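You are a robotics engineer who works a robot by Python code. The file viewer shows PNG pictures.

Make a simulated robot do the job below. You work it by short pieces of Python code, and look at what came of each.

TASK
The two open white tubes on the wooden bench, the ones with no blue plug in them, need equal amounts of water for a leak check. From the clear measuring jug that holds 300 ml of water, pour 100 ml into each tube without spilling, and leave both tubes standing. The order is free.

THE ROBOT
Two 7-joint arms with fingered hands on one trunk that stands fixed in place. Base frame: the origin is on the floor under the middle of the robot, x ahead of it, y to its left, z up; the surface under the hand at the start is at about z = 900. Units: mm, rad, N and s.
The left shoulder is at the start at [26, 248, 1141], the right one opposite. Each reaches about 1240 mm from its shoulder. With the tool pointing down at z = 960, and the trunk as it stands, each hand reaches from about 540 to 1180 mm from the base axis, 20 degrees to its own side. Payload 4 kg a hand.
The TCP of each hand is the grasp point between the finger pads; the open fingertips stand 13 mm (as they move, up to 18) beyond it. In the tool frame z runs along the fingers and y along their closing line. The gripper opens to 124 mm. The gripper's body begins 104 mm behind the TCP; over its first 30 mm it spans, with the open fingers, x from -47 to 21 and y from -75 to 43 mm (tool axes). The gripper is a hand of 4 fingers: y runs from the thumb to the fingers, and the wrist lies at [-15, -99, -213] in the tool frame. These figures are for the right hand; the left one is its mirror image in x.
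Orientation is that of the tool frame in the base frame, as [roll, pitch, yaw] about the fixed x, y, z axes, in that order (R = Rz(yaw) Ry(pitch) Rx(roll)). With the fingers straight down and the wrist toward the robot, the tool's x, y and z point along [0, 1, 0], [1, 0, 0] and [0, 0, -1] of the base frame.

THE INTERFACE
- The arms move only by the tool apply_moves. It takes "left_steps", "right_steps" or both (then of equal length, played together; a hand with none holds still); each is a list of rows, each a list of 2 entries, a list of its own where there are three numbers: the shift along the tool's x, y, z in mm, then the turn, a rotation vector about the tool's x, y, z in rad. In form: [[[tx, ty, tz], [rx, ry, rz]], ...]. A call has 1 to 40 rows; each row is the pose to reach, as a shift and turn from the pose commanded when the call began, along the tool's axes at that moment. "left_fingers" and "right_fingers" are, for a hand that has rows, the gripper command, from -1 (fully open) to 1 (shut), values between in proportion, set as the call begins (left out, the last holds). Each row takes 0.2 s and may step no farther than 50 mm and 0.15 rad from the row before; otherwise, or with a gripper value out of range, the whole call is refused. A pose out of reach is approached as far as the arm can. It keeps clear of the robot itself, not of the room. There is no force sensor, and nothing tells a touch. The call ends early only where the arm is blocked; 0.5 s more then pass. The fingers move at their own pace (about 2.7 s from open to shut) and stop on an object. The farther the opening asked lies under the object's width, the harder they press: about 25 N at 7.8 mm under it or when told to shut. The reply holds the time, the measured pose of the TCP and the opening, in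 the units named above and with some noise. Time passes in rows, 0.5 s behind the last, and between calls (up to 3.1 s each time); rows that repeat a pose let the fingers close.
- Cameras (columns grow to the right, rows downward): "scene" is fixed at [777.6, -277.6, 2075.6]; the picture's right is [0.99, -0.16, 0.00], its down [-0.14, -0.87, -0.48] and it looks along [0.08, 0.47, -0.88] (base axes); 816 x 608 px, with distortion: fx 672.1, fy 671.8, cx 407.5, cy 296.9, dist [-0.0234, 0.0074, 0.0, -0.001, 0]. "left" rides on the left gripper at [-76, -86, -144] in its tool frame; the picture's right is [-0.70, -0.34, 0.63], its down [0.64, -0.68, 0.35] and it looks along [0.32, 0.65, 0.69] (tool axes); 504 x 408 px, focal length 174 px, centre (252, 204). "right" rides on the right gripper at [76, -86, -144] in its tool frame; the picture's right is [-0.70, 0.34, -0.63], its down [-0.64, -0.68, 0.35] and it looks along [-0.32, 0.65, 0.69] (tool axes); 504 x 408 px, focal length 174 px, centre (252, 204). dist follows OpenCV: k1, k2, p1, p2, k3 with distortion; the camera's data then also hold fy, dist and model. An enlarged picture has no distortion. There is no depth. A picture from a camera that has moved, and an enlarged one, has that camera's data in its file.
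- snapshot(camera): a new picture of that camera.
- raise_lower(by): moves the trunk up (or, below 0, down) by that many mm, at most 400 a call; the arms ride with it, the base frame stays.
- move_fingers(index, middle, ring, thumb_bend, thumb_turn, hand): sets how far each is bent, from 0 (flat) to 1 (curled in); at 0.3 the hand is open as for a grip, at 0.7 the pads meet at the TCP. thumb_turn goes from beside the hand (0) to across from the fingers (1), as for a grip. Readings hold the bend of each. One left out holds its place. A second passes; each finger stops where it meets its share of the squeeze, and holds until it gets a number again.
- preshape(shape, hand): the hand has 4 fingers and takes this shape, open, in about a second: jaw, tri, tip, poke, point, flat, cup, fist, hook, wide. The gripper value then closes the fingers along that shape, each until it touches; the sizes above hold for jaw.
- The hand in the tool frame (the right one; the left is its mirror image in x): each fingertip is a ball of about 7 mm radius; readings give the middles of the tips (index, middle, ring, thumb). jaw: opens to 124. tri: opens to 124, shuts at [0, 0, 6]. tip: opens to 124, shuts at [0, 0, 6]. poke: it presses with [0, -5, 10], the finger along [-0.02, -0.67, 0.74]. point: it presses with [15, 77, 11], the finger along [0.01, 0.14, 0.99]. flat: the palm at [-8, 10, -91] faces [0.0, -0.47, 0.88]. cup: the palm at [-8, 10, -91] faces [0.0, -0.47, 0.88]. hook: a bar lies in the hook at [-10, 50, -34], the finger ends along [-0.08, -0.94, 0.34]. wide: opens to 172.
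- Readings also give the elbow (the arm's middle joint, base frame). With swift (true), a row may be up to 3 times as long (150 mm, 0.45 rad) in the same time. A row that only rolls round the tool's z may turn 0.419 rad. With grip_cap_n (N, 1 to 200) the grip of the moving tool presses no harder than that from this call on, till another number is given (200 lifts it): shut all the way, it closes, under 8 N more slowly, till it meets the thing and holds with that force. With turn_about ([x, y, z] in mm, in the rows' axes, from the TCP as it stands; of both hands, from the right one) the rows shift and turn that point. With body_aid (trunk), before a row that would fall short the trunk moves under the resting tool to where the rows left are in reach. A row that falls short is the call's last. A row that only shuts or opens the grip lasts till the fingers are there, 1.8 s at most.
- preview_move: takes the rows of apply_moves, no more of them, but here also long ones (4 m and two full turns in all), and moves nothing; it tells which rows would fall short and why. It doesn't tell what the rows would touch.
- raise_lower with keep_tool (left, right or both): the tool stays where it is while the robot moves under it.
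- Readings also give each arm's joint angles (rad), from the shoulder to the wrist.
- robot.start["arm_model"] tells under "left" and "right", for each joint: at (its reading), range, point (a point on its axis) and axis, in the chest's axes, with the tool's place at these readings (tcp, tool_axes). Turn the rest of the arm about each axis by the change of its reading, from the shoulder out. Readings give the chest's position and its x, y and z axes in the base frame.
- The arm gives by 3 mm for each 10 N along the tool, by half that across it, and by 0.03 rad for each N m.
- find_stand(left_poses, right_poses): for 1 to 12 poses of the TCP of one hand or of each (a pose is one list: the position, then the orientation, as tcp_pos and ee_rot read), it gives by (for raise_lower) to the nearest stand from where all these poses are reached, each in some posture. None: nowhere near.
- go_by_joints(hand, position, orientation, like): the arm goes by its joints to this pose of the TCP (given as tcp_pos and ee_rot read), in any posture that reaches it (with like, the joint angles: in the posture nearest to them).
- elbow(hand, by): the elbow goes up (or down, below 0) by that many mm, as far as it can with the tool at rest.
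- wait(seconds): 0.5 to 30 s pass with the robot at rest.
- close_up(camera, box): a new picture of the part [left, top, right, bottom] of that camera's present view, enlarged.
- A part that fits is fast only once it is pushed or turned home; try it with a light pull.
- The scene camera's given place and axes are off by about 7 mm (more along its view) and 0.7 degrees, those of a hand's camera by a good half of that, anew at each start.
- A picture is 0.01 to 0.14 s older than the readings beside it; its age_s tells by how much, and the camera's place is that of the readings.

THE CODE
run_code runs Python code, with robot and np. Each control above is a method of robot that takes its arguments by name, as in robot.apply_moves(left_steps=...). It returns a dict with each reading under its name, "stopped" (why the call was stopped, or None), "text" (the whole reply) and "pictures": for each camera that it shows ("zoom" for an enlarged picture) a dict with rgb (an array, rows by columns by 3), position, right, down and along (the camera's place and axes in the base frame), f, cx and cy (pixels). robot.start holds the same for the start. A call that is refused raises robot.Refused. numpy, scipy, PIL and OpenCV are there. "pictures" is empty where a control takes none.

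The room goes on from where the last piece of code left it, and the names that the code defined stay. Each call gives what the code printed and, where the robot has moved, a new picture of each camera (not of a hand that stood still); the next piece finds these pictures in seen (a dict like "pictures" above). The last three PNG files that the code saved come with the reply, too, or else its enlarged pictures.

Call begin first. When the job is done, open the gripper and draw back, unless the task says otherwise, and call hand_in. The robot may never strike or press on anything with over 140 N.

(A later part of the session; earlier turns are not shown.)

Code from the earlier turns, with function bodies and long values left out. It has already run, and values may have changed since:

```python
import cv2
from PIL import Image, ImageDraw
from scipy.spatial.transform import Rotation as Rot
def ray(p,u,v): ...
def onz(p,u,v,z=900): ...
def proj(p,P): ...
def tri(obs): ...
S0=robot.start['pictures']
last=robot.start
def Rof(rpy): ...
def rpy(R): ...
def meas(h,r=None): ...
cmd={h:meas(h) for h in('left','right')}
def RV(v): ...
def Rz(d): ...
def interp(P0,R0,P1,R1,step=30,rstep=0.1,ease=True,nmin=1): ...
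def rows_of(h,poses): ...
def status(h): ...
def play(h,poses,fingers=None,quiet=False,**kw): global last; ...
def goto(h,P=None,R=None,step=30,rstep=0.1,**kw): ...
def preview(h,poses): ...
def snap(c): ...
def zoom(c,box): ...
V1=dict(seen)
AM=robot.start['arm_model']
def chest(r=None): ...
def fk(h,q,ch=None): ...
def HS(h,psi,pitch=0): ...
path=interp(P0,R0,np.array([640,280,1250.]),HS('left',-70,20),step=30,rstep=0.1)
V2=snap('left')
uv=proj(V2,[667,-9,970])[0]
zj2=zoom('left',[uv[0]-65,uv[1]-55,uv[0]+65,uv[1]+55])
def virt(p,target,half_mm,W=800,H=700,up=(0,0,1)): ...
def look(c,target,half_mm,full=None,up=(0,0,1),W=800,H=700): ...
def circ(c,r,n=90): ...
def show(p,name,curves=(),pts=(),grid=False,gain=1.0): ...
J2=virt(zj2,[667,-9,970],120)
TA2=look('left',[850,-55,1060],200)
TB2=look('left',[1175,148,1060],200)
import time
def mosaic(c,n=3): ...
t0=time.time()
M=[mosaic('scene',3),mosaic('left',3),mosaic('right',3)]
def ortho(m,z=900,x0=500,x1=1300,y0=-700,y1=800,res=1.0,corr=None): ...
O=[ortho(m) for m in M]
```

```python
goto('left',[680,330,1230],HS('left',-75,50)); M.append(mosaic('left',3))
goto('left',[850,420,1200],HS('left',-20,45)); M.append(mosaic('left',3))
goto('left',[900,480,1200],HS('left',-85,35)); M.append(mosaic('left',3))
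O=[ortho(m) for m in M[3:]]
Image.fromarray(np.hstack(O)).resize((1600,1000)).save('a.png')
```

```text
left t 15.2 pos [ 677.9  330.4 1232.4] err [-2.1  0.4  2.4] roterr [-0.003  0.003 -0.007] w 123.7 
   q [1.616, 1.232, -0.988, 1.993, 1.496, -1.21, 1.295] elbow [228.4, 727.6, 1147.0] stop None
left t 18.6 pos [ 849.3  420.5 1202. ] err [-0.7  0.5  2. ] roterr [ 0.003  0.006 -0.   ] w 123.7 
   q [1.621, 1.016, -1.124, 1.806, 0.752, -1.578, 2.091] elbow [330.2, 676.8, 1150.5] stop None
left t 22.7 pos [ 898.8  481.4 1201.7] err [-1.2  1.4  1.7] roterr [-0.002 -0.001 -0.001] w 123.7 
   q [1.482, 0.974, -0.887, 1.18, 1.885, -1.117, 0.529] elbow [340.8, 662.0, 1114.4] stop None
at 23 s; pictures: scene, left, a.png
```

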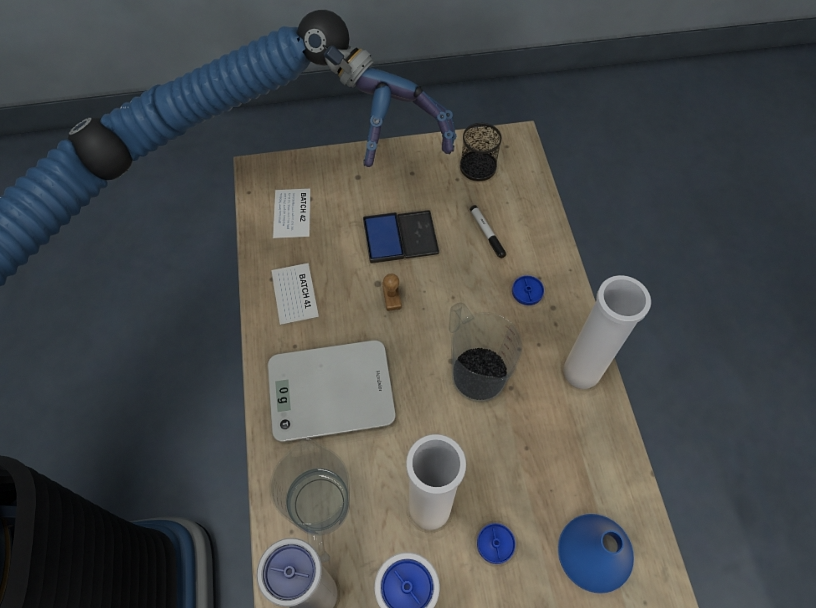

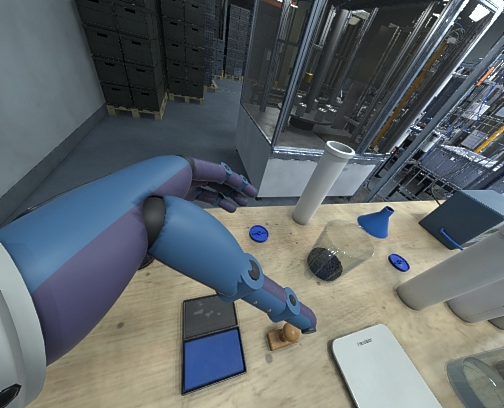

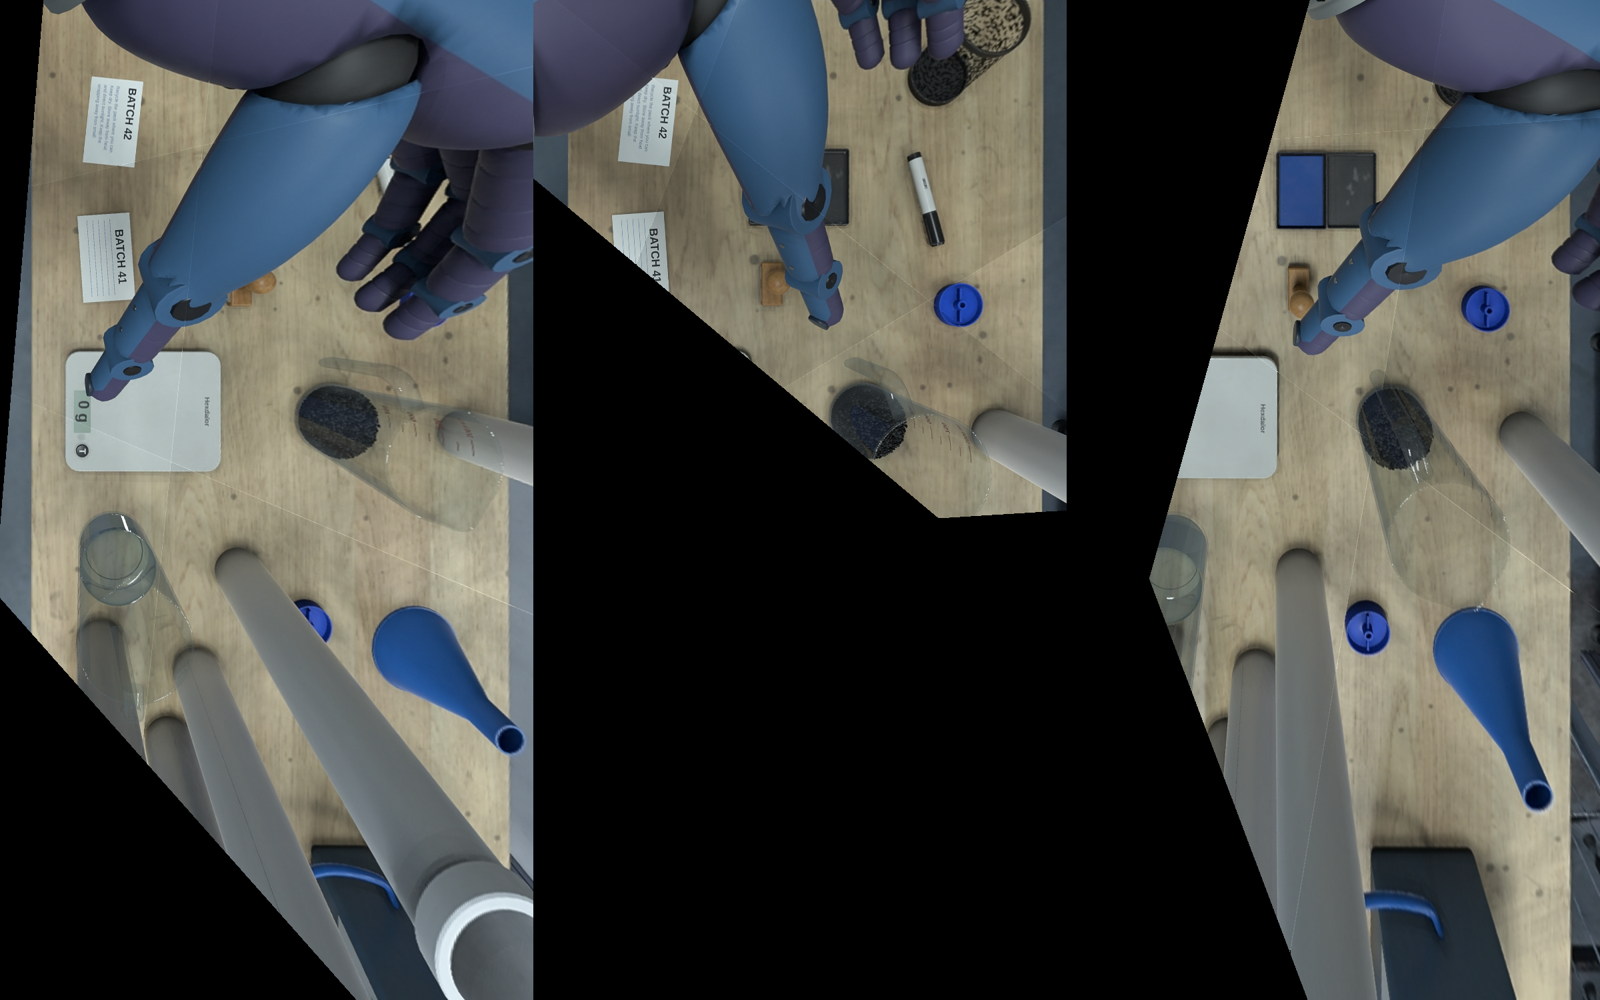

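```python
from scipy.optimize import least_squares
M[0]=mosaic('scene',3)
def axes(p): return np.stack([p['right'],p['down'],p['along']],1)
CAL={'scene':np.zeros(6),'left':np.zeros(6),'right':np.zeros(6)}
def fix(p,cam,full=None,cal=None):
    c=(cal or CAL)[cam];A=axes(p);A2=A@RV(c[3:]);q=dict(p)
    q['position']=np.array(p['position'])+A@c[:3];q['right'],q['down'],q['along']=A2.T
    return q
def woodmask(o):
    o=o.astype(float);r,g,b=o[...,0],o[...,1],o[...,2]
    m=(r>60)&(r>b*1.1)&(r>=g)&(r<g*1.3)&(g>b)
    return cv2.morphologyEx(m.astype(np.uint8),cv2.MORPH_CLOSE,np.ones((7,7),np.uint8))
def hp(o):
    g=np.log(cv2.cvtColor(o,cv2.COLOR_RGB2GRAY).astype(np.float32)+5)
    return np.clip(cv2.GaussianBlur(g,(0,0),1.5)-cv2.GaussianBlur(g,(0,0),7),-.15,.15)
def match(oa,ob,Rr=25,T=22,th=0.7):
    ma,mb=woodmask(oa),woodmask(ob);a,b=hp(oa),hp(ob);out=[]
    for y in range(T+Rr,a.shape[0]-T-Rr,20):
        for x in range(T+Rr,a.shape[1]-T-Rr,20):
            if ma[y-T-4:y+T+5,x-T-4:x+T+5].mean()<.995: continue
            s=cv2.matchTemplate(b[y-T-Rr:y+T+Rr+1,x-T-Rr:x+T+Rr+1],a[y-T:y+T+1,x-T:x+T+1],cv2.TM_CCOEFF_NORMED)
            j,i=np.unravel_index(s.argmax(),s.shape)
            if s[j,i]<th or min(i,j)<1 or max(i,j)>2*Rr-1: continue
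            X,Y=x+i-Rr,y+j-Rr
            if mb[Y-T:Y+T+1,X-T:X+T+1].mean()<.995: continue
            dx=(s[j,i-1]-s[j,i+1])/(2*(s[j,i-1]-2*s[j,i]+s[j,i+1]));dy=(s[j-1,i]-s[j+1,i])/(2*(s[j-1,i]-2*s[j,i]+s[j+1,i]))
            out.append((500+x,800-y,500+X+dx,800-Y-dy))
    return np.array(out)
def tocam(p,P):
    d=(P-p['position'])@axes(p);return d/np.linalg.norm(d,axis=1,keepdims=True)
ZT=900.
def calibrate(Rr=25):
    global CAL,ZT
    O=[ortho(m,z=ZT,corr=fix) for m in M];obs=[]
    for k in range(1,len(M)):
        mm=match(O[0],O[k],Rr=Rr)
        print(k,M[k]['cam'],len(mm), np.median(mm[:,2:]-mm[:,:2],0) if len(mm) else None)
        if len(mm)<3: continue
        Pa=np.c_[mm[:,:2],np.full(len(mm),ZT)];Pb=np.c_[mm[:,2:],np.full(len(mm),ZT)]
        obs.append((k,tocam(fix(M[0]['full'],'scene'),Pa),tocam(fix(M[k]['full'],M[k]['cam']),Pb)))
    def unpack(x): return {'scene':x[:6],'left':x[6:12],'right':x[12:18]},900+x[18]
    def hit(p,d,z):
        D=d@axes(p).T;return p['position']+D*((z-p['position'][2])/D[:,2:])
    def res(x,sep=False):
        cal,z=unpack(x);r=[]
        for n,(k,da,db) in enumerate(obs):
            pk=fix(M[k]['full'],M[k]['cam'],cal=cal)
            e=x[19+6*n:25+6*n]; pk=fix(pk,'e',cal={'e':e})
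            r.append((hit(fix(M[0]['full'],'scene',cal=cal),da,z)-hit(pk,db,z))[:,:2].ravel()/1.5)
        if sep: return r
        sig=np.r_[[5,5,8,.008,.008,.008],[3,3,3,.005,.005,.005]*2,5,[.4,.4,.4,.001,.001,.001]*len(obs)]
        return np.r_[np.concatenate(r),x/sig]
    x0=np.r_[CAL['scene'],CAL['left'],CAL['right'],ZT-900,np.zeros(6*len(obs))]
    sol=least_squares(res,x0,loss='soft_l1',x_scale='jac')
    CAL,ZT=unpack(sol.x);print(CAL,ZT)
    print([round(float(np.median(np.abs(r))*1.5),2) for r in res(sol.x,True)]); print(sol.x[19:].reshape(-1,6))
calibrate(); calibrate(8)
```

```text
1 left 101 [16.793  4.796]
2 right 143 [-1.914 15.136]
3 left 219 [6.6   4.322]
4 left 212 [11.896 15.383]
5 left 204 [1.182 5.737]
{'scene': array([-3.862, -2.016, 14.731,  0.011,  0.002, -0.001]), 'left': array([-4.606,  3.787,  9.954, -0.004, -0.004,  0.   ]), 'right': array([ 0.998,  0.206, -1.647,  0.   , -0.003,  0.004])} 900.6223190311224
[0.23, 0.08, 0.17, 0.16, 0.18]
[[ 0.15   0.028 -0.06  -0.     0.001  0.001]
 [ 0.017  0.004 -0.026  0.    -0.     0.   ]
 [-0.185  0.02   1.05   0.    -0.     0.   ]
 [-0.03   0.092 -0.116 -0.001 -0.    -0.   ]
 [ 0.013 -0.098 -0.163  0.001 -0.    -0.001]]
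1 left 197 [0.22  0.995]
2 right 146 [ 0.014 -0.06 ]
3 left 212 [-0.079 -0.53 ]
4 left 214 [0.602 0.265]
5 left 208 [-0.941  1.1  ]
{'scene': array([-4.812, -1.73 , 14.021,  0.011,  0.003, -0.001]), 'left': array([-5.257,  3.785,  9.883, -0.004, -0.003,  0.   ]), 'right': array([ 1.021,  0.884, -2.001,  0.   , -0.003,  0.005])} 900.7466682354941
[0.13, 0.06, 0.13, 0.14, 0.14]
[[ 0.112  0.193  0.072 -0.001  0.001  0.001]
 [ 0.017  0.015 -0.03   0.    -0.     0.   ]
 [-0.148  0.072  0.744 -0.    -0.     0.   ]
 [-0.015 -0.013 -0.124 -0.    -0.    -0.   ]
 [ 0.    -0.215 -0.326  0.001  0.    -0.001]]
at 23 s; pictures: 095_zoom.png, 096_zoom.png, 097_zoom.png
```

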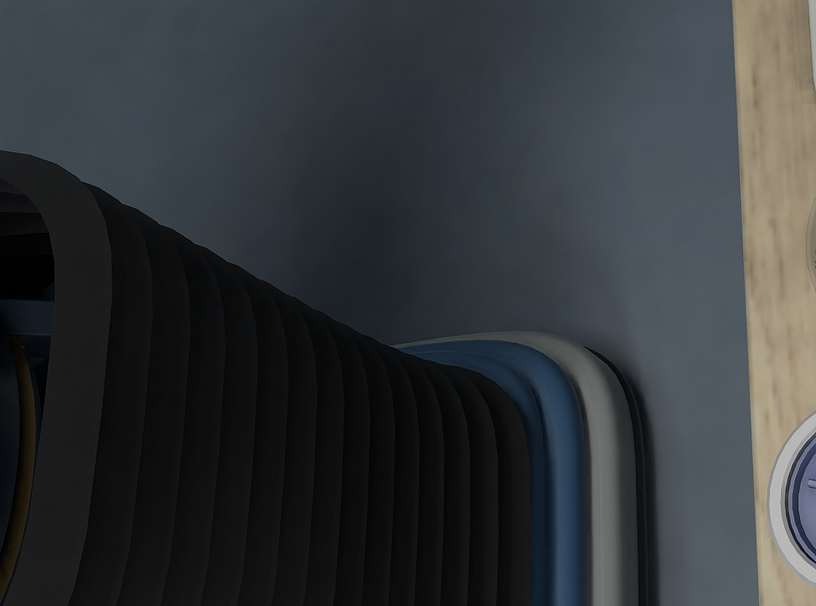

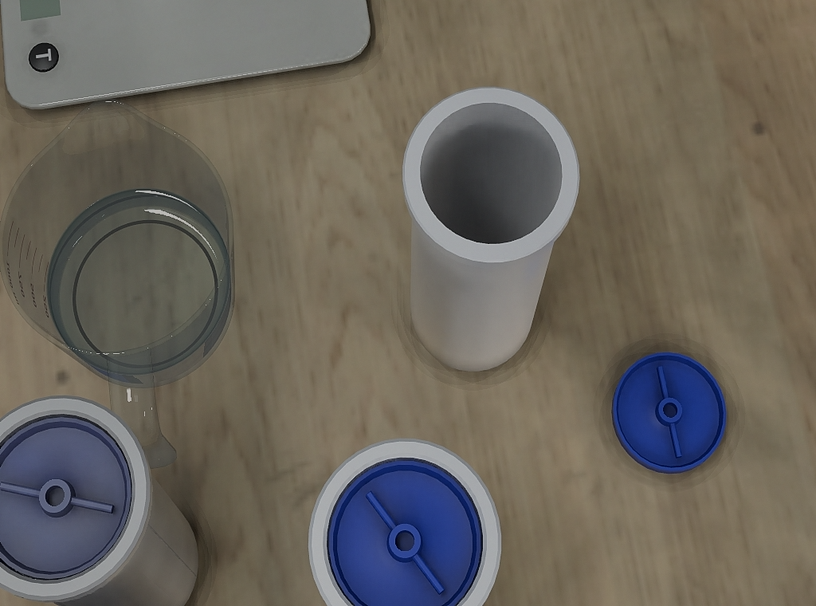

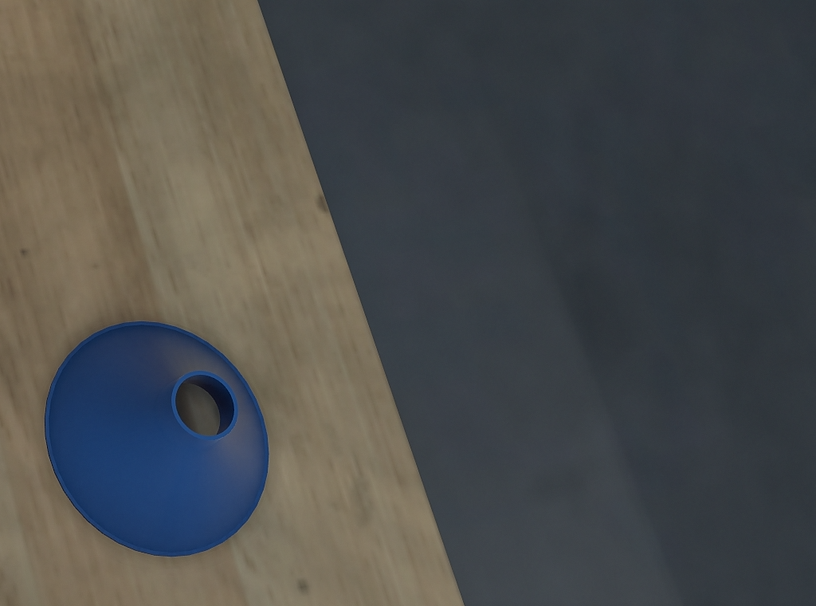

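```python
def tips(h):
    P,R=meas(h);return P+np.array(last[h+'_fingertips'])@R.T
def look(c,target,half_mm,full=None,up=None,W=800,H=700):
    if up is None: up=(0,1,0) if c=='scene' else (0,0,1)
    p=fix(full or snap(c),c)
    o=p['position'];a=np.array(target,float)-o;a/=np.linalg.norm(a)
    r=np.cross(a,np.array(up,float));r/=np.linalg.norm(r);d=np.cross(a,r)
    pts=proj(p,[np.array(target)+half_mm*(i*r+j*d*H/W) for i in(-1,1) for j in(-1,1)])
    h,w=p['rgb'].shape[:2]
    box=[max(0,pts[:,0].min()),max(0,pts[:,1].min()),min(w,pts[:,0].max()),min(h,pts[:,1].max())]
    return virt(fix(zoom(c,box),c),target,half_mm,W,H,up)
def ballc(p,c,r,n=40):
    a=c-p['position'];a/=np.linalg.norm(a);u=np.cross(a,[0.1,0.2,1]);u/=np.linalg.norm(u);v=np.cross(a,u)
    t=np.linspace(0,2*np.pi,n);return c+r*(np.outer(np.cos(t),u)+np.outer(np.sin(t),v))
T=tips('left')
p=look('left',meas('left')[0],110);show(p,'a.png',[ballc(p,t,7) for t in T],T)
p=look('scene',meas('left')[0],110);show(p,'b.png',[ballc(p,t,7) for t in T],T)
sc=fix(M[0]['full'],'scene');l5=fix(M[5]['full'],'left')
print(tri([(sc,624,298),(l5,339,150),(fix(S0['right'],'right'),122,47),(fix(S0['left'],'left'),325,102)]))
print(tri([(sc,436,461),(fix(S0['right'],'right'),76,174),(fix(V1['left'],'left'),404,117)]))
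```

```text
(array([1175.993,  165.068, 1184.832]), [np.float64(0.4627254174301892), np.float64(5.671824717901821), np.float64(5.023522891122985), np.float64(3.1868440919983723)])
(array([ 849.768,  -35.996, 1191.553]), [np.float64(2.4539491460385445), np.float64(0.6373567502788868), np.float64(2.9980738665387205)])
at 23 s; pictures: a.png, b.png
```

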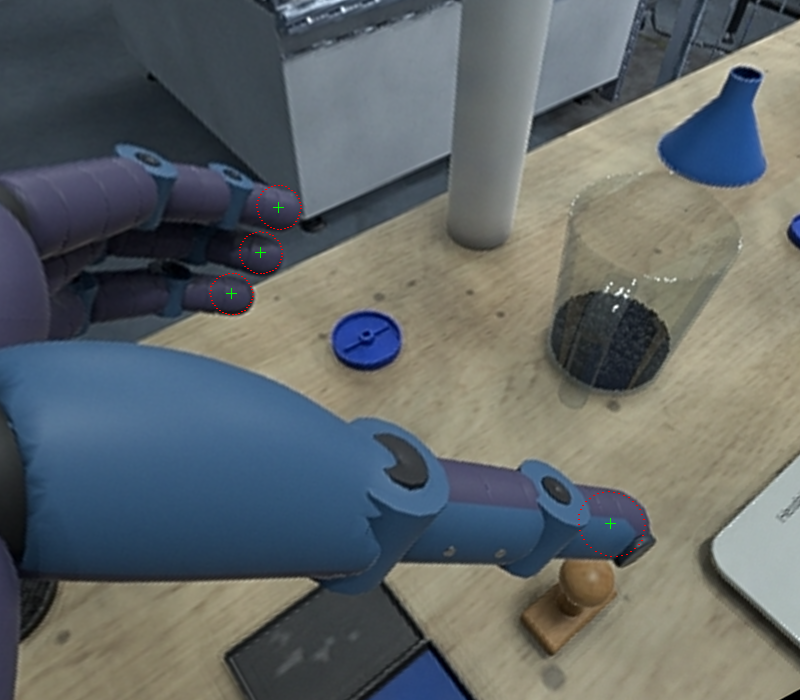

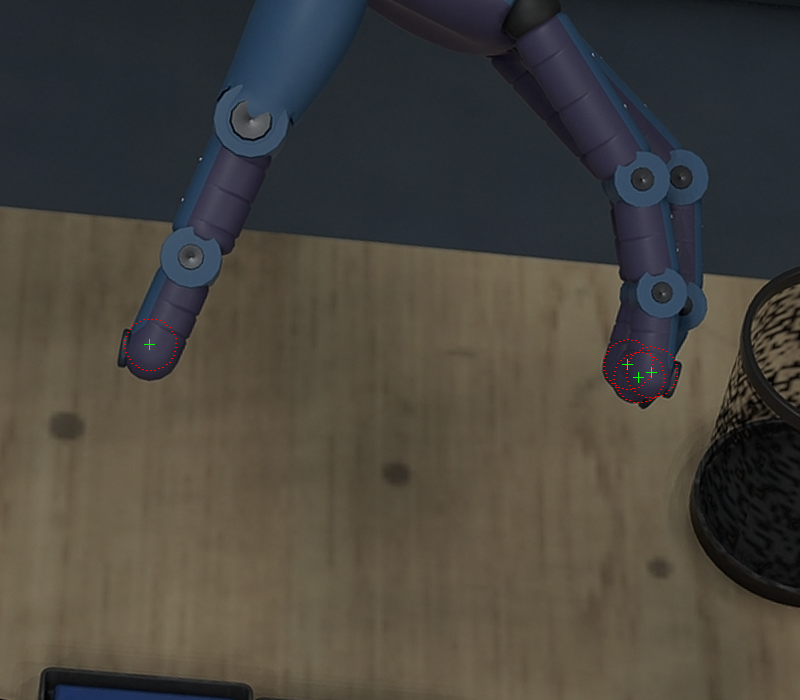

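```python
def tubecurves(c,z0=900.7,H=291,rb=35,rf=41,ri=32):
    return [circ([c[0],c[1],z0+H],rf),circ([c[0],c[1],z0+H],ri),circ([c[0],c[1],z0+10],rb),circ([c[0],c[1],z0+H/2],rb)]
A=np.array([849.8,-36]);B=np.array([1176,165.])
pa=look('scene',[*A,1100],90,W=600,H=700);pb=look('scene',[*B,1060],130,W=600,H=700)
la=look('left',[*A,1050],150,W=600,H=700);lb=look('left',[*B,1050],150,W=600,H=700)
def multi(name,items):
    ims=[]
    for i,(p,c,pt) in enumerate(items):
        show(p,'/tmp/t.png',c,pt);ims.append(np.array(Image.open('/tmp/t.png')))
    Image.fromarray(np.hstack(ims)).save(name)
multi('a.png',[(pa,tubecurves(A),[]),(la,tubecurves(A),[])])
multi('b.png',[(pb,tubecurves(B),[]),(lb,tubecurves(B),[])])
```

```text
at 23 s; pictures: a.png, t.png, b.png
```

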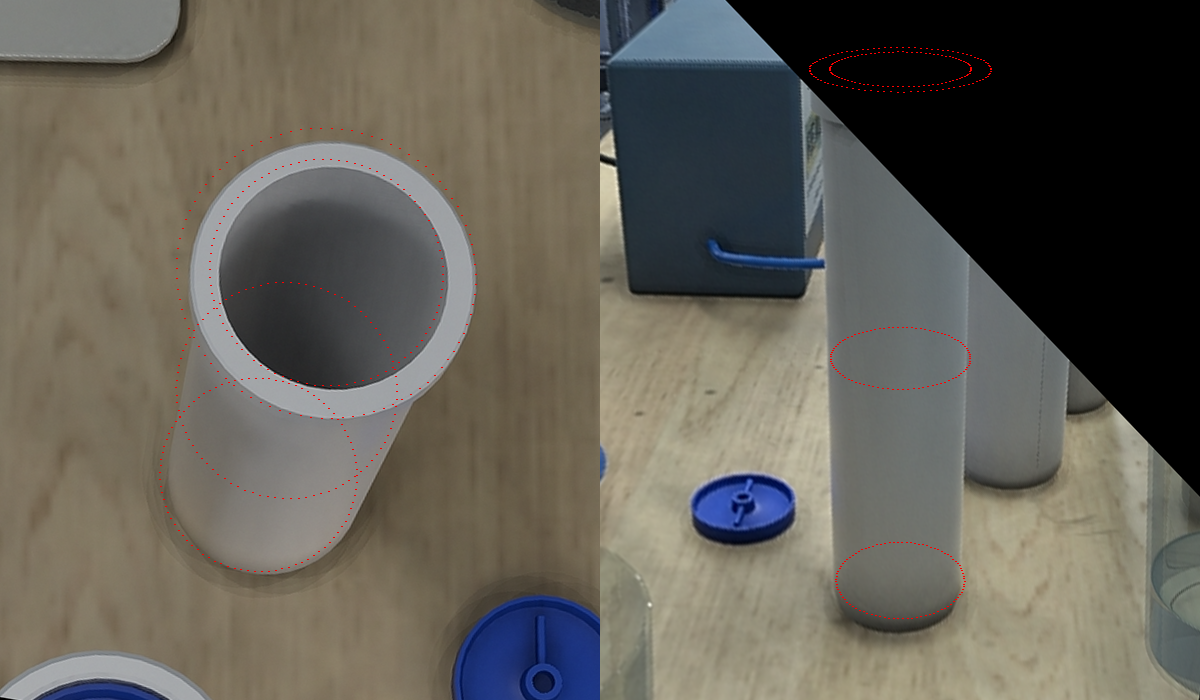

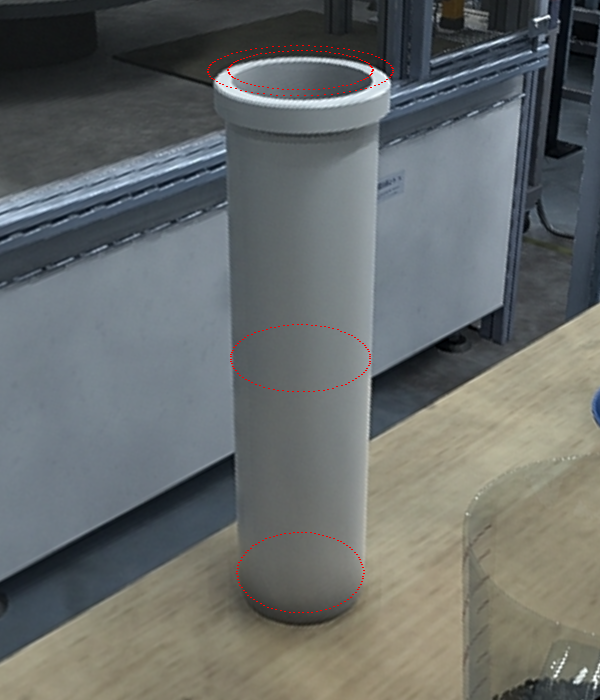

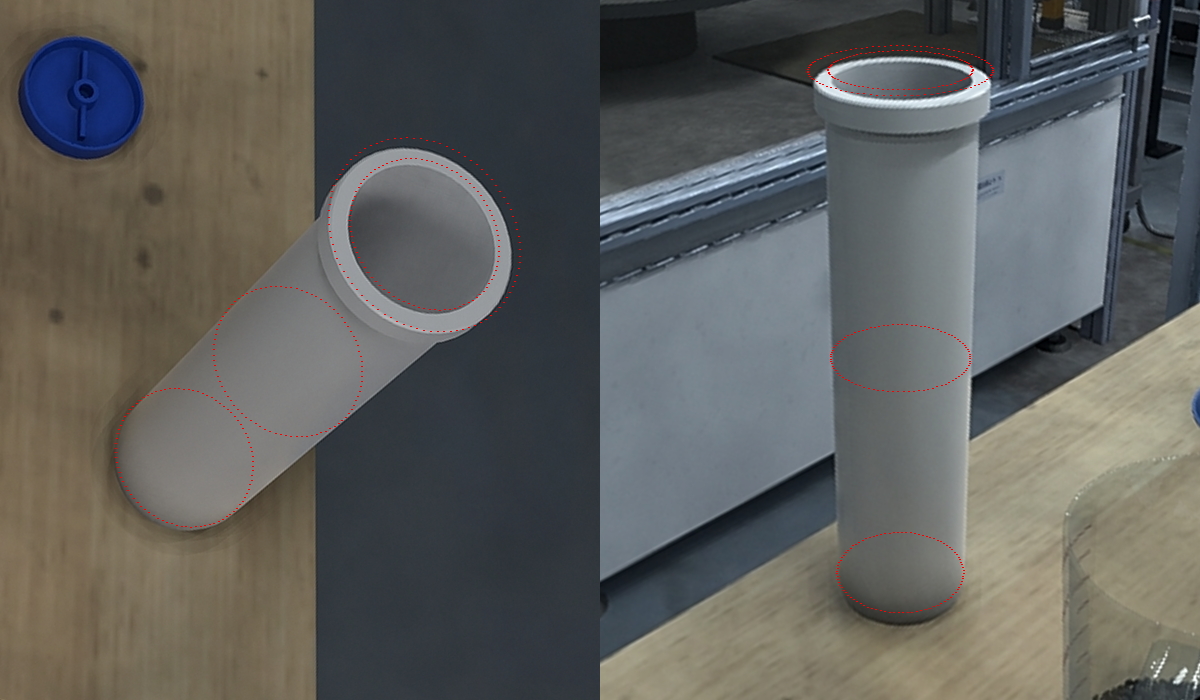

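```python
Bt,e=tri([(pb,419.5,240),(lb,303,82)]);print(Bt,e)
At=onz(pa,333,279,Bt[2]);print(At)
A=At[:2].copy();B=Bt[:2].copy();HT=Bt[2]-900.7
goto('left',[680,330,1200],HS('left',-50,25))
path=interp(*cmd['left'],np.array([540,130,1120.]),HS('left',-40,20))
preview('left',path)
```

```text
[1175.544  164.196 1186.175] [np.float64(0.5526849526129358), np.float64(0.5526849526126669)]
[ 852.136  -36.558 1186.175]
left t 26.0 pos [ 678.4  332.8 1201.2] err [-1.6  2.8  1.2] roterr [-0.003 -0.     0.004] w 123.7 
   q [1.346, 1.374, -0.918, 2.258, 0.901, -0.963, 2.169] elbow [155.2, 752.3, 1128.3] stop None
left hand would fall short: row 7, 8, 9, 10, 11, 12, 13 (row 7: joint 4 at its end (1 is at the shoulder); short by 13.0 mm and 0.017 rad; the last pose is in reach with the trunk moved by -250.0 mm; with body_aid the robot looks for a place from which the rows are in reach)
left fingertips at the last pose, as now bent (base frame): [[588.0, 178.0, 1127.0], [584.0, 182.0, 1111.0], [576.0, 190.0, 1097.0], [494.0, 77.0, 1121.0]]
at 26 s; pictures: scene, left
```

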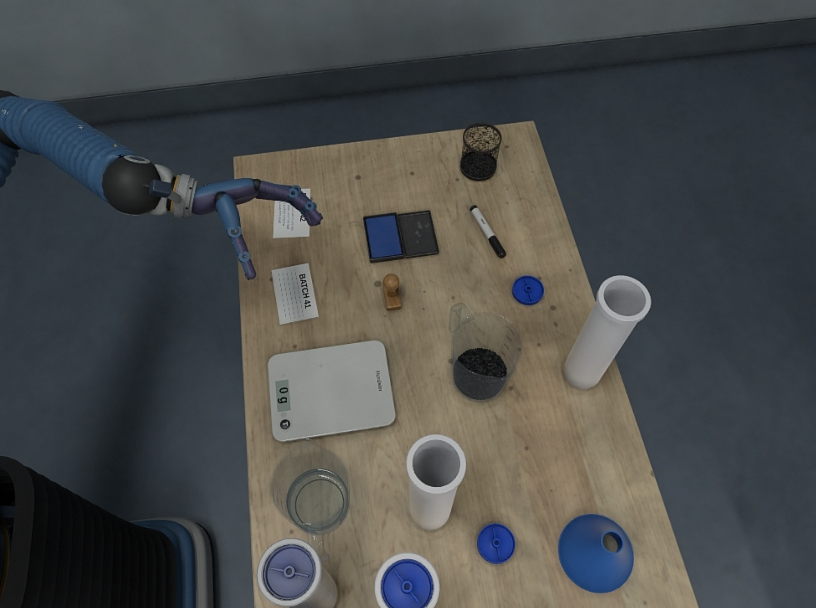

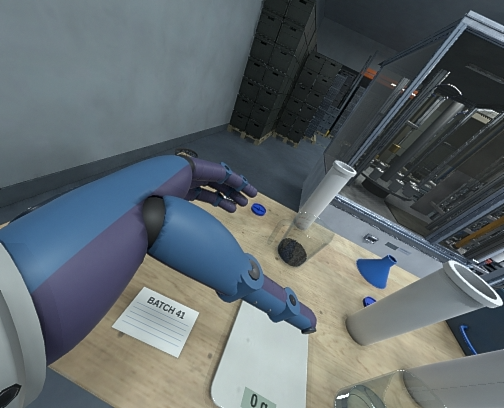

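```python
q=list(last['left_joint angles'])
for a in(2.0,2.2,2.4,2.513):
    q[3]=a;_,_,pts=fk('left',q);print(a,np.linalg.norm(pts[5]-pts[1]))
last=robot.raise_lower(by=140);print(last['text'])
cmd={h:meas(h) for h in('left','right')}
```

```text
2.0 602.8121665116034
2.2 520.0201065972013
2.4 432.14855695762117
2.513 380.61600869615665
time_s: 28.4
left_tcp_pos: [679.5, 330.0, 1341.0]
left_ee_rot: [-3.134, 1.134, 2.277]
left_grip_width: 123.7
left_shape: jaw
left_bend: [0.3, 0.3, 0.3, 0.3, 0.98]
left_fingertips: [[-8.5, 68.9, 5.1], [8.6, 69.2, 5.1], [25.3, 69.8, -0.1], [-0.7, -69.1, 0.5]]
left_joint angles: [0.892, 1.203, -0.445, 2.229, 0.89, -1.119, 2.014]
left_elbow: [188.2, 727.8, 1183.0]
right_tcp_pos: [760.3, -439.3, 1563.4]
right_ee_rot: [-3.136, 0.002, 1.569]
right_grip_width: 123.5
right_shape: jaw
right_bend: [0.3, 0.3, 0.3, 0.3, 0.98]
right_fingertips: [[8.6, 68.5, 5.3], [-9.2, 69.5, 6.1], [-26.3, 69.5, -0.1], [0.6, -69.1, 0.9]]
right_joint angles: [1.99, 0.836, -1.155, 1.304, -1.789, 1.761, -2.73]
right_elbow: [345.2, -612.4, 1444.9]
trunk travel left (down, up): [-440.0, 38.0]
chest position: [-23.2, 1.4, 1282.3]
chest axes: [[1.0, 0.0, -0.0088], [0.0, 1.0, -0.0004], [0.0088, 0.0004, 1.0]]
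at 28 s; pictures: scene, right, left
```

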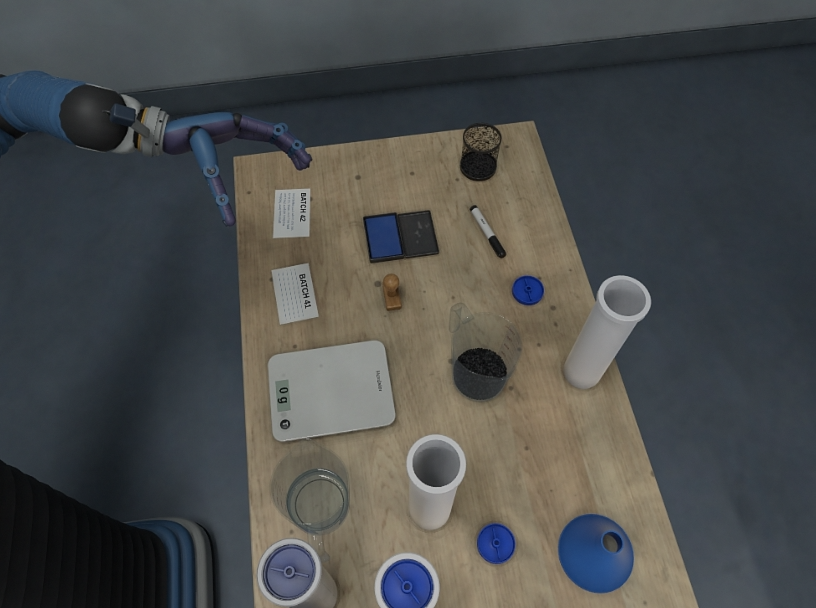

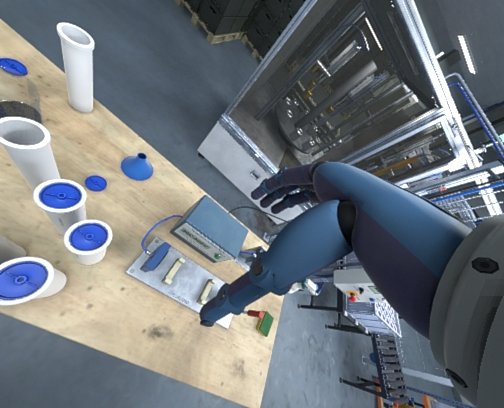

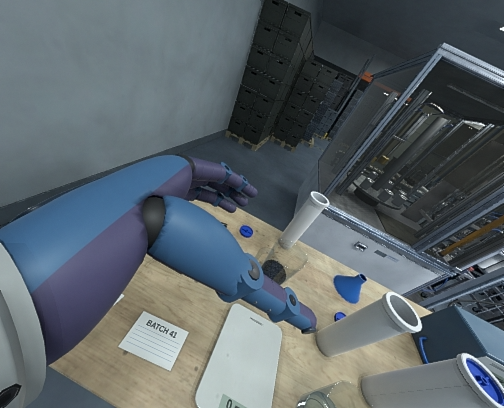

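```python
cmd['left']=(np.array([680,330,1340.]),HS('left',-50,25))
P1=np.array([620,260,1060.]);R1=HS('left',-45,5)
P2=np.array([525,110,1010.]);R2=HS('left',-35,0)
path=interp(*cmd['left'],P1,R1)+interp(P1,R1,P2,R2)
r=preview('left',path)
if 'every row' in r['text']:
    play('left',path)
    JC=np.array([663,5.])
    J3=look('left',[*JC,975],130);show(J3,'a.png')
    JS=look('scene',[JC[0],JC[1]-10,975],110,H=800);show(JS,'b.png',gain=1.4)
```

```text
every row is in reach
left fingertips at the last pose, as now bent (base frame): [[567.0, 164.0, 1020.0], [567.0, 164.0, 1003.0], [563.0, 168.0, 986.0], [484.0, 53.0, 1012.0]]
left t 34.5 pos [ 522.4  110.5 1009.8] err [-2.6  0.5 -0.2] roterr [ 0.002  0.001 -0.001] w 123.7 
   q [-0.164, 0.438, -0.527, 2.449, -0.834, -0.904, 2.519] elbow [-39.0, 449.6, 808.4] stop None
at 34 s; pictures: scene, left, a.png, b.png
```

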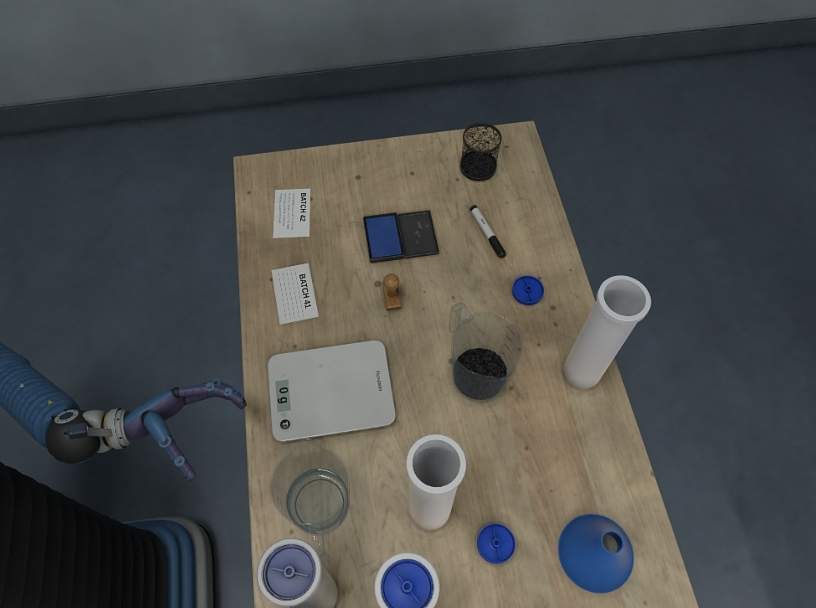

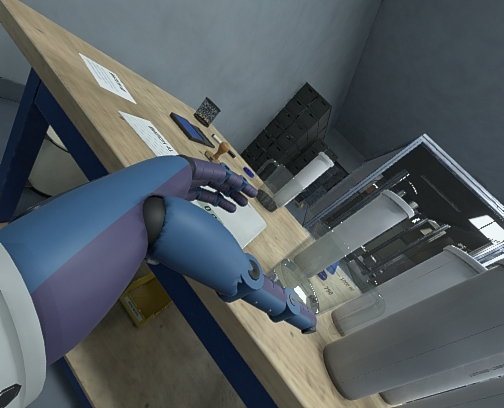

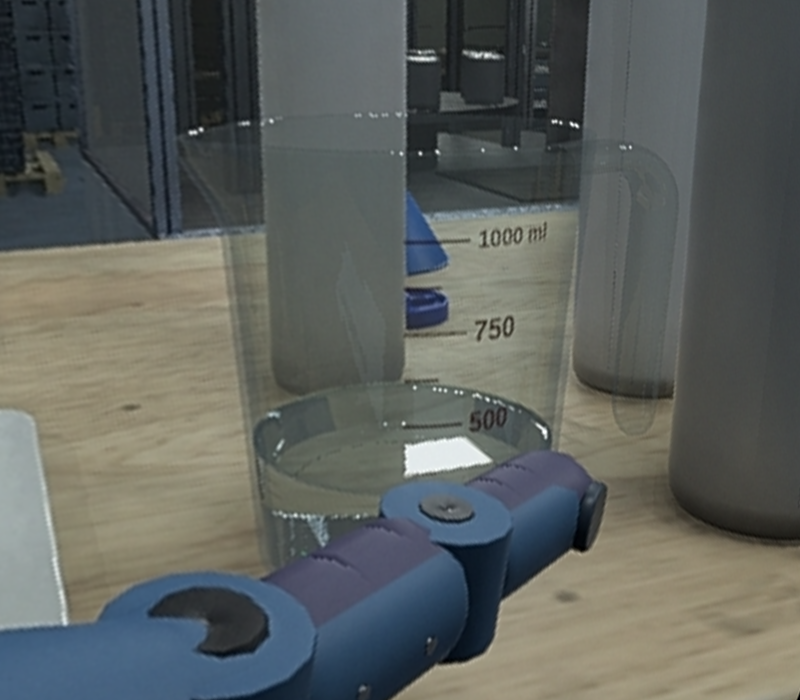

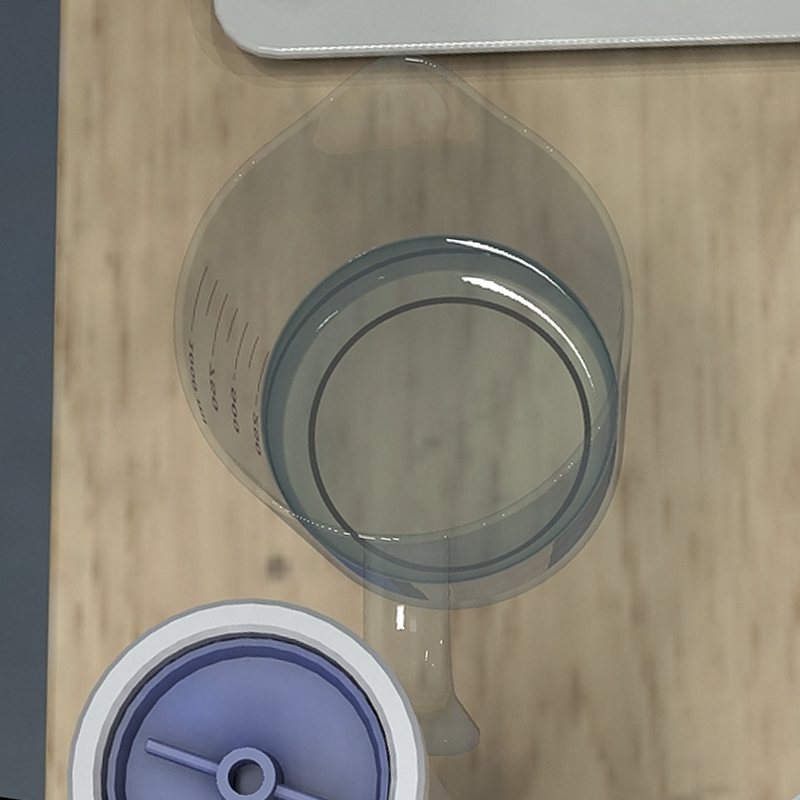

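```python
lip,e=tri([(JS,405,57),(J3,178,134)]);print(lip,e)
zr=lip[2]
a=onz(JS,174,305,zr);b=onz(JS,633,305,zr);c=onz(JS,403,541,zr);print(a,b,c,np.linalg.norm(a-b)/2)
for n,uv in dict(hl=(364,560),hr=(449,560),hend=(420,710)).items(): print(n,onz(JS,*uv,zr))
print('handle bottom',tri([(JS,440,750),(J3,634,436)]))
JC=np.array([(a[0]+b[0])/2,c[1]+np.linalg.norm(a-b)/2]);print(JC)
def jugcurves(C,rt,rb,H,z0=900.7):
    return [circ([*C,z0+h],rb+(rt-rb)*h/H) for h in(0,42,80,H)]
cv=jugcurves(JC,np.linalg.norm(a-b)/2,50,zr-900.7)
show(J3,'a.png',cv,[lip],gain=1.3);show(JS,'b.png',cv,[lip],gain=1.3)
J2=virt(fix(zj2,'left'),[*JC,975],120);show(J2,'c.png',cv,[lip],gain=1.3)
```

```text
[ 671.563   70.588 1045.726] [np.float64(0.1607431798225007), np.float64(0.16074317982252748)]
[ 611.13     4.738 1045.726] [ 730.42     1.521 1045.726] [ 670.987  -59.127 1045.726] 59.666973350701156
hl [ 660.991  -63.861 1045.726]
hr [ 682.75   -64.303 1045.726]
hend [ 675.293 -102.733 1045.726]
handle bottom (array([669.965, -94.073, 927.035]), [np.float64(0.9471294982127327), np.float64(0.9471294982127403)])
[670.775   0.54 ]
at 34 s; pictures: a.png, b.png, c.png
```

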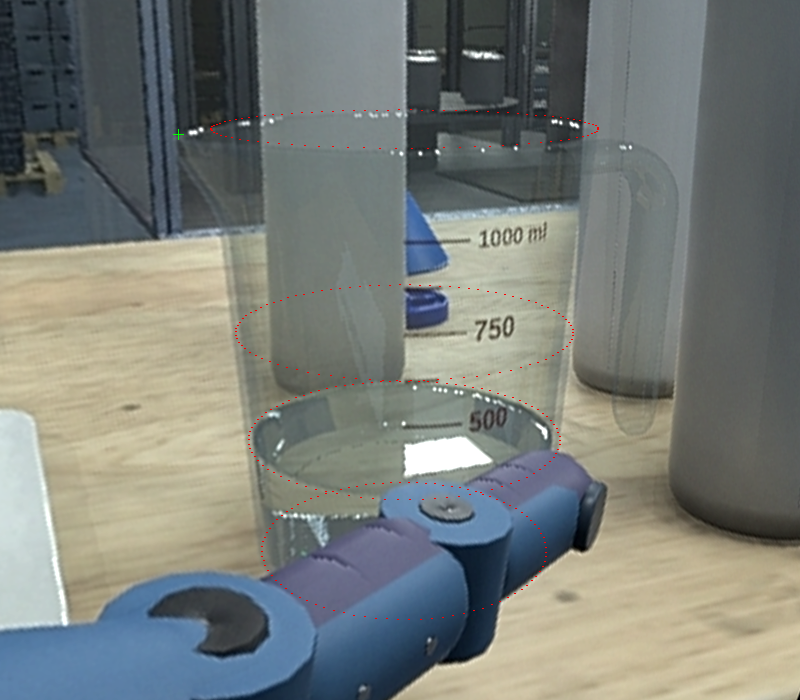

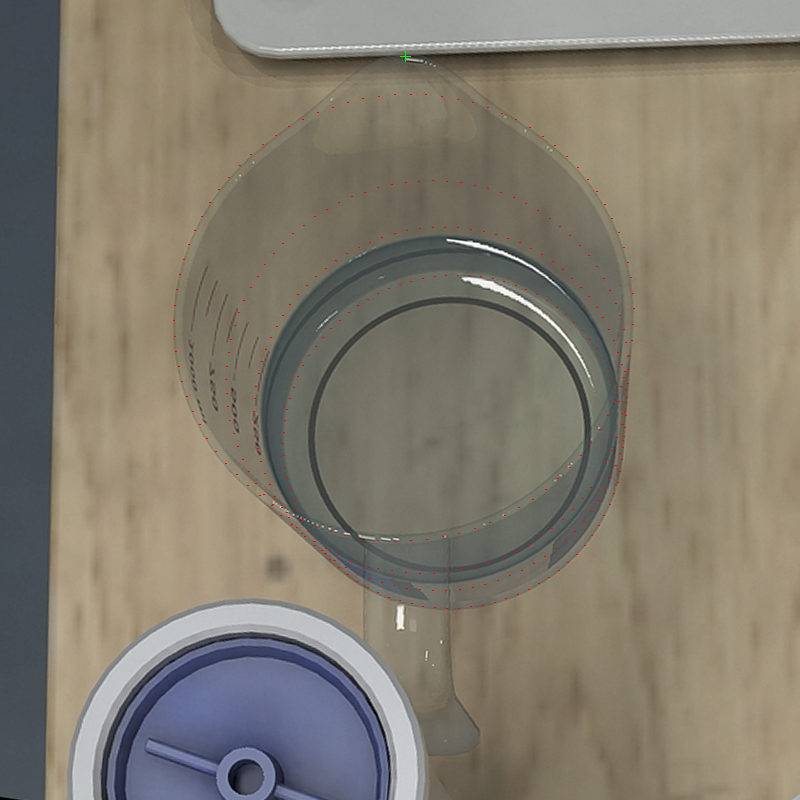

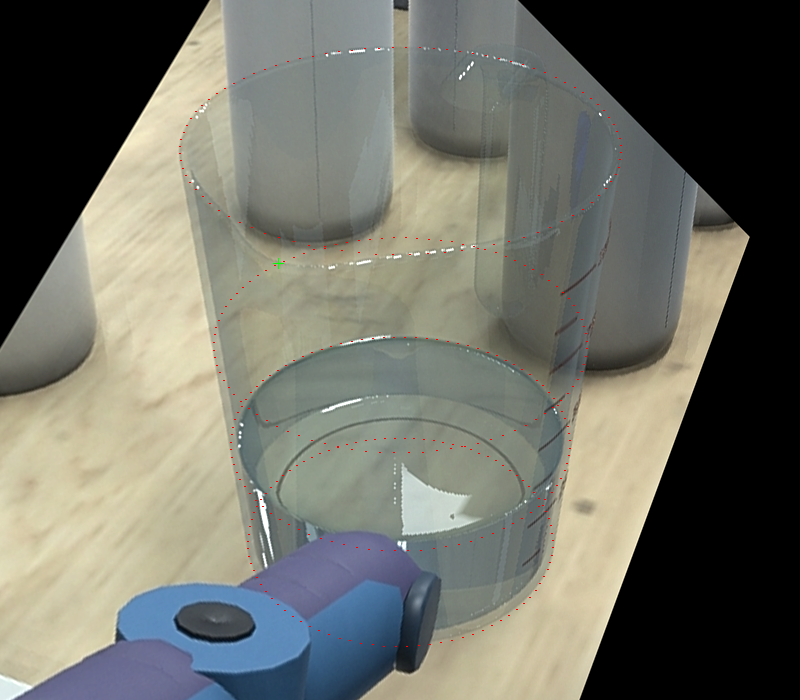

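```python
def ik(h,P,R,q0,elbow_z=None):
    rg=np.array(AM[h]['range']);q0=np.clip(np.array(q0,float),rg[:,0]+.011,rg[:,1]-.011)
    def f(q):
        p,r,pts=fk(h,q)
        e=[(p-P)/1.0,Rot.from_matrix(r@R.T).as_rotvec()*300,(q-q0)*1.0]
        if elbow_z is not None: e.append([(pts[3][2]-elbow_z)*0.05])
        return np.concatenate(e)
    s=least_squares(f,q0,bounds=(rg[:,0]+.01,rg[:,1]-.01))
    return s.x,np.linalg.norm(s.fun[:6]),fk(h,s.x)[2]
def Rx(d): return RV([np.radians(d),0,0])
GP=np.array([0,0,72.]);GR=HS('left',-35);LIP=np.array([0,70,145.])
def pourpose(L,az,th):
    Rj=Rz(az)@Rx(-th);O=np.array(L)-Rj@LIP
    return O+Rj@GP,Rj@GR
for az in(-40,-20,0,20):
    q=last['left_joint angles'];print('az',az)
    for th in(0,25,50,65,80):
        P,R=pourpose([730,190,1235],az,th);q,e,pts=ik('left',P,R,q)
        print(' ',th,P,q,round(e,1),'elbow',pts[3].round(),'wrist',pts[5].round())
sc=look('scene',[710,200,920],150);show(sc,'a.png')
```

```text
az -40
  0 [ 685.005  136.377 1162.   ] [ 0.738  1.031 -0.875  2.133  0.149 -0.306  2.609] 0.0 elbow [ 222.  678. 1086.] wrist [ 534.  317. 1147.]
  25 [ 669.39   117.768 1198.423] [ 0.678  0.972 -0.774  2.202  0.31  -0.418  2.852] 0.0 elbow [ 226.  661. 1058.] wrist [ 512.  290. 1167.]
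  50 [ 665.132  112.694 1241.7  ] [ 0.583  0.845 -0.578  2.253  0.545 -0.574  2.992] 0.0 elbow [ 232.  622. 1002.] wrist [ 497.  273. 1200.]
  65 [ 668.457  116.656 1267.59 ] [ 0.502  0.67  -0.385  2.27   0.704 -0.744  2.992] 0.0 elbow [238. 558. 937.] wrist [ 494.  268. 1224.]
  80 [ 675.976  125.617 1291.26 ] [ 0.46   0.408 -0.183  2.276  0.798 -0.987  2.992] 0.0 elbow [253. 447. 871.] wrist [ 494.  269. 1248.]
az -20
  0 [ 706.059  124.222 1162.   ] [ 0.478  0.719 -0.556  2.216 -0.006 -0.77   2.409] 0.0 elbow [221. 574. 941.] wrist [ 503.  242. 1147.]
  25 [ 697.75   101.394 1198.423] [ 0.437  0.547 -0.461  2.251  0.067 -0.874  2.622] 0.0 elbow [229. 503. 889.] wrist [ 491.  210. 1167.]
  50 [ 695.485   95.17  1241.7  ] [ 0.429  0.366 -0.366  2.279  0.138 -0.993  2.839] 0.0 elbow [243. 421. 854.] wrist [ 483.  188. 1201.]
  65 [ 697.254  100.03  1267.59 ] [ 0.438  0.257 -0.304  2.291  0.178 -1.067  2.974] 0.0 elbow [254. 368. 842.] wrist [ 481.  183. 1224.]
  80 [ 701.254  111.022 1291.26 ] [ 0.435  0.048 -0.177  2.296  0.223 -1.166  2.992] 0.0 elbow [259. 265. 829.] wrist [ 481.  183. 1248.]
az 0
  0 [ 730.  120. 1162.] [ 0.412  0.402 -0.478  2.209 -0.361 -1.079  2.306] 0.0 elbow [232. 435. 854.] wrist [ 499.  161. 1147.]
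  25 [ 730.      95.707 1198.423] [ 0.388  0.194 -0.401  2.205 -0.368 -1.086  2.527] 0.0 elbow [233. 333. 823.] wrist [ 499.  127. 1167.]
  50 [ 730.      89.084 1241.7  ] [ 0.388 -0.01  -0.319  2.206 -0.358 -1.099  2.738] 0.0 elbow [237. 230. 817.] wrist [ 499.  104. 1201.]
  65 [ 730.      94.256 1267.59 ] [ 0.399 -0.128 -0.263  2.21  -0.343 -1.109  2.862] 0.0 elbow [240. 171. 824.] wrist [ 499.   98. 1224.]
  80 [ 730.     105.954 1291.26 ] [ 0.418 -0.241 -0.2    2.216 -0.323 -1.122  2.984] 0.0 elbow [245. 115. 839.] wrist [ 499.   98. 1248.]
az 20
  0 [ 753.941  124.222 1162.   ] [ 0.404  0.136 -0.456  2.114 -0.778 -1.243  2.271] 0.0 elbow [241. 301. 822.] wrist [ 522.   84. 1147.]
  25 [ 762.25   101.394 1198.423] [ 0.405 -0.03  -0.4    2.074 -0.828 -1.186  2.588] 0.0 elbow [244. 217. 821.] wrist [ 534.   51. 1167.]
  50 [ 764.515   95.17  1241.7  ] [ 0.422 -0.188 -0.334  2.052 -0.855 -1.133  2.887] 0.0 elbow [248. 138. 835.] wrist [ 542.   30. 1200.]
  65 [ 762.746  100.03  1267.59 ] [ 0.415 -0.356 -0.238  2.049 -0.874 -1.036  2.992] 0.0 elbow [236.  57. 856.] wrist [ 544.   24. 1224.]
  80 [ 758.746  111.022 1291.26 ] [ 0.445 -0.391 -0.165  2.109 -0.702 -1.052  2.992] 36.0 elbow [246.  43. 868.] wrist [ 533.   58. 1255.]
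at 34 s; pictures: a.png
```

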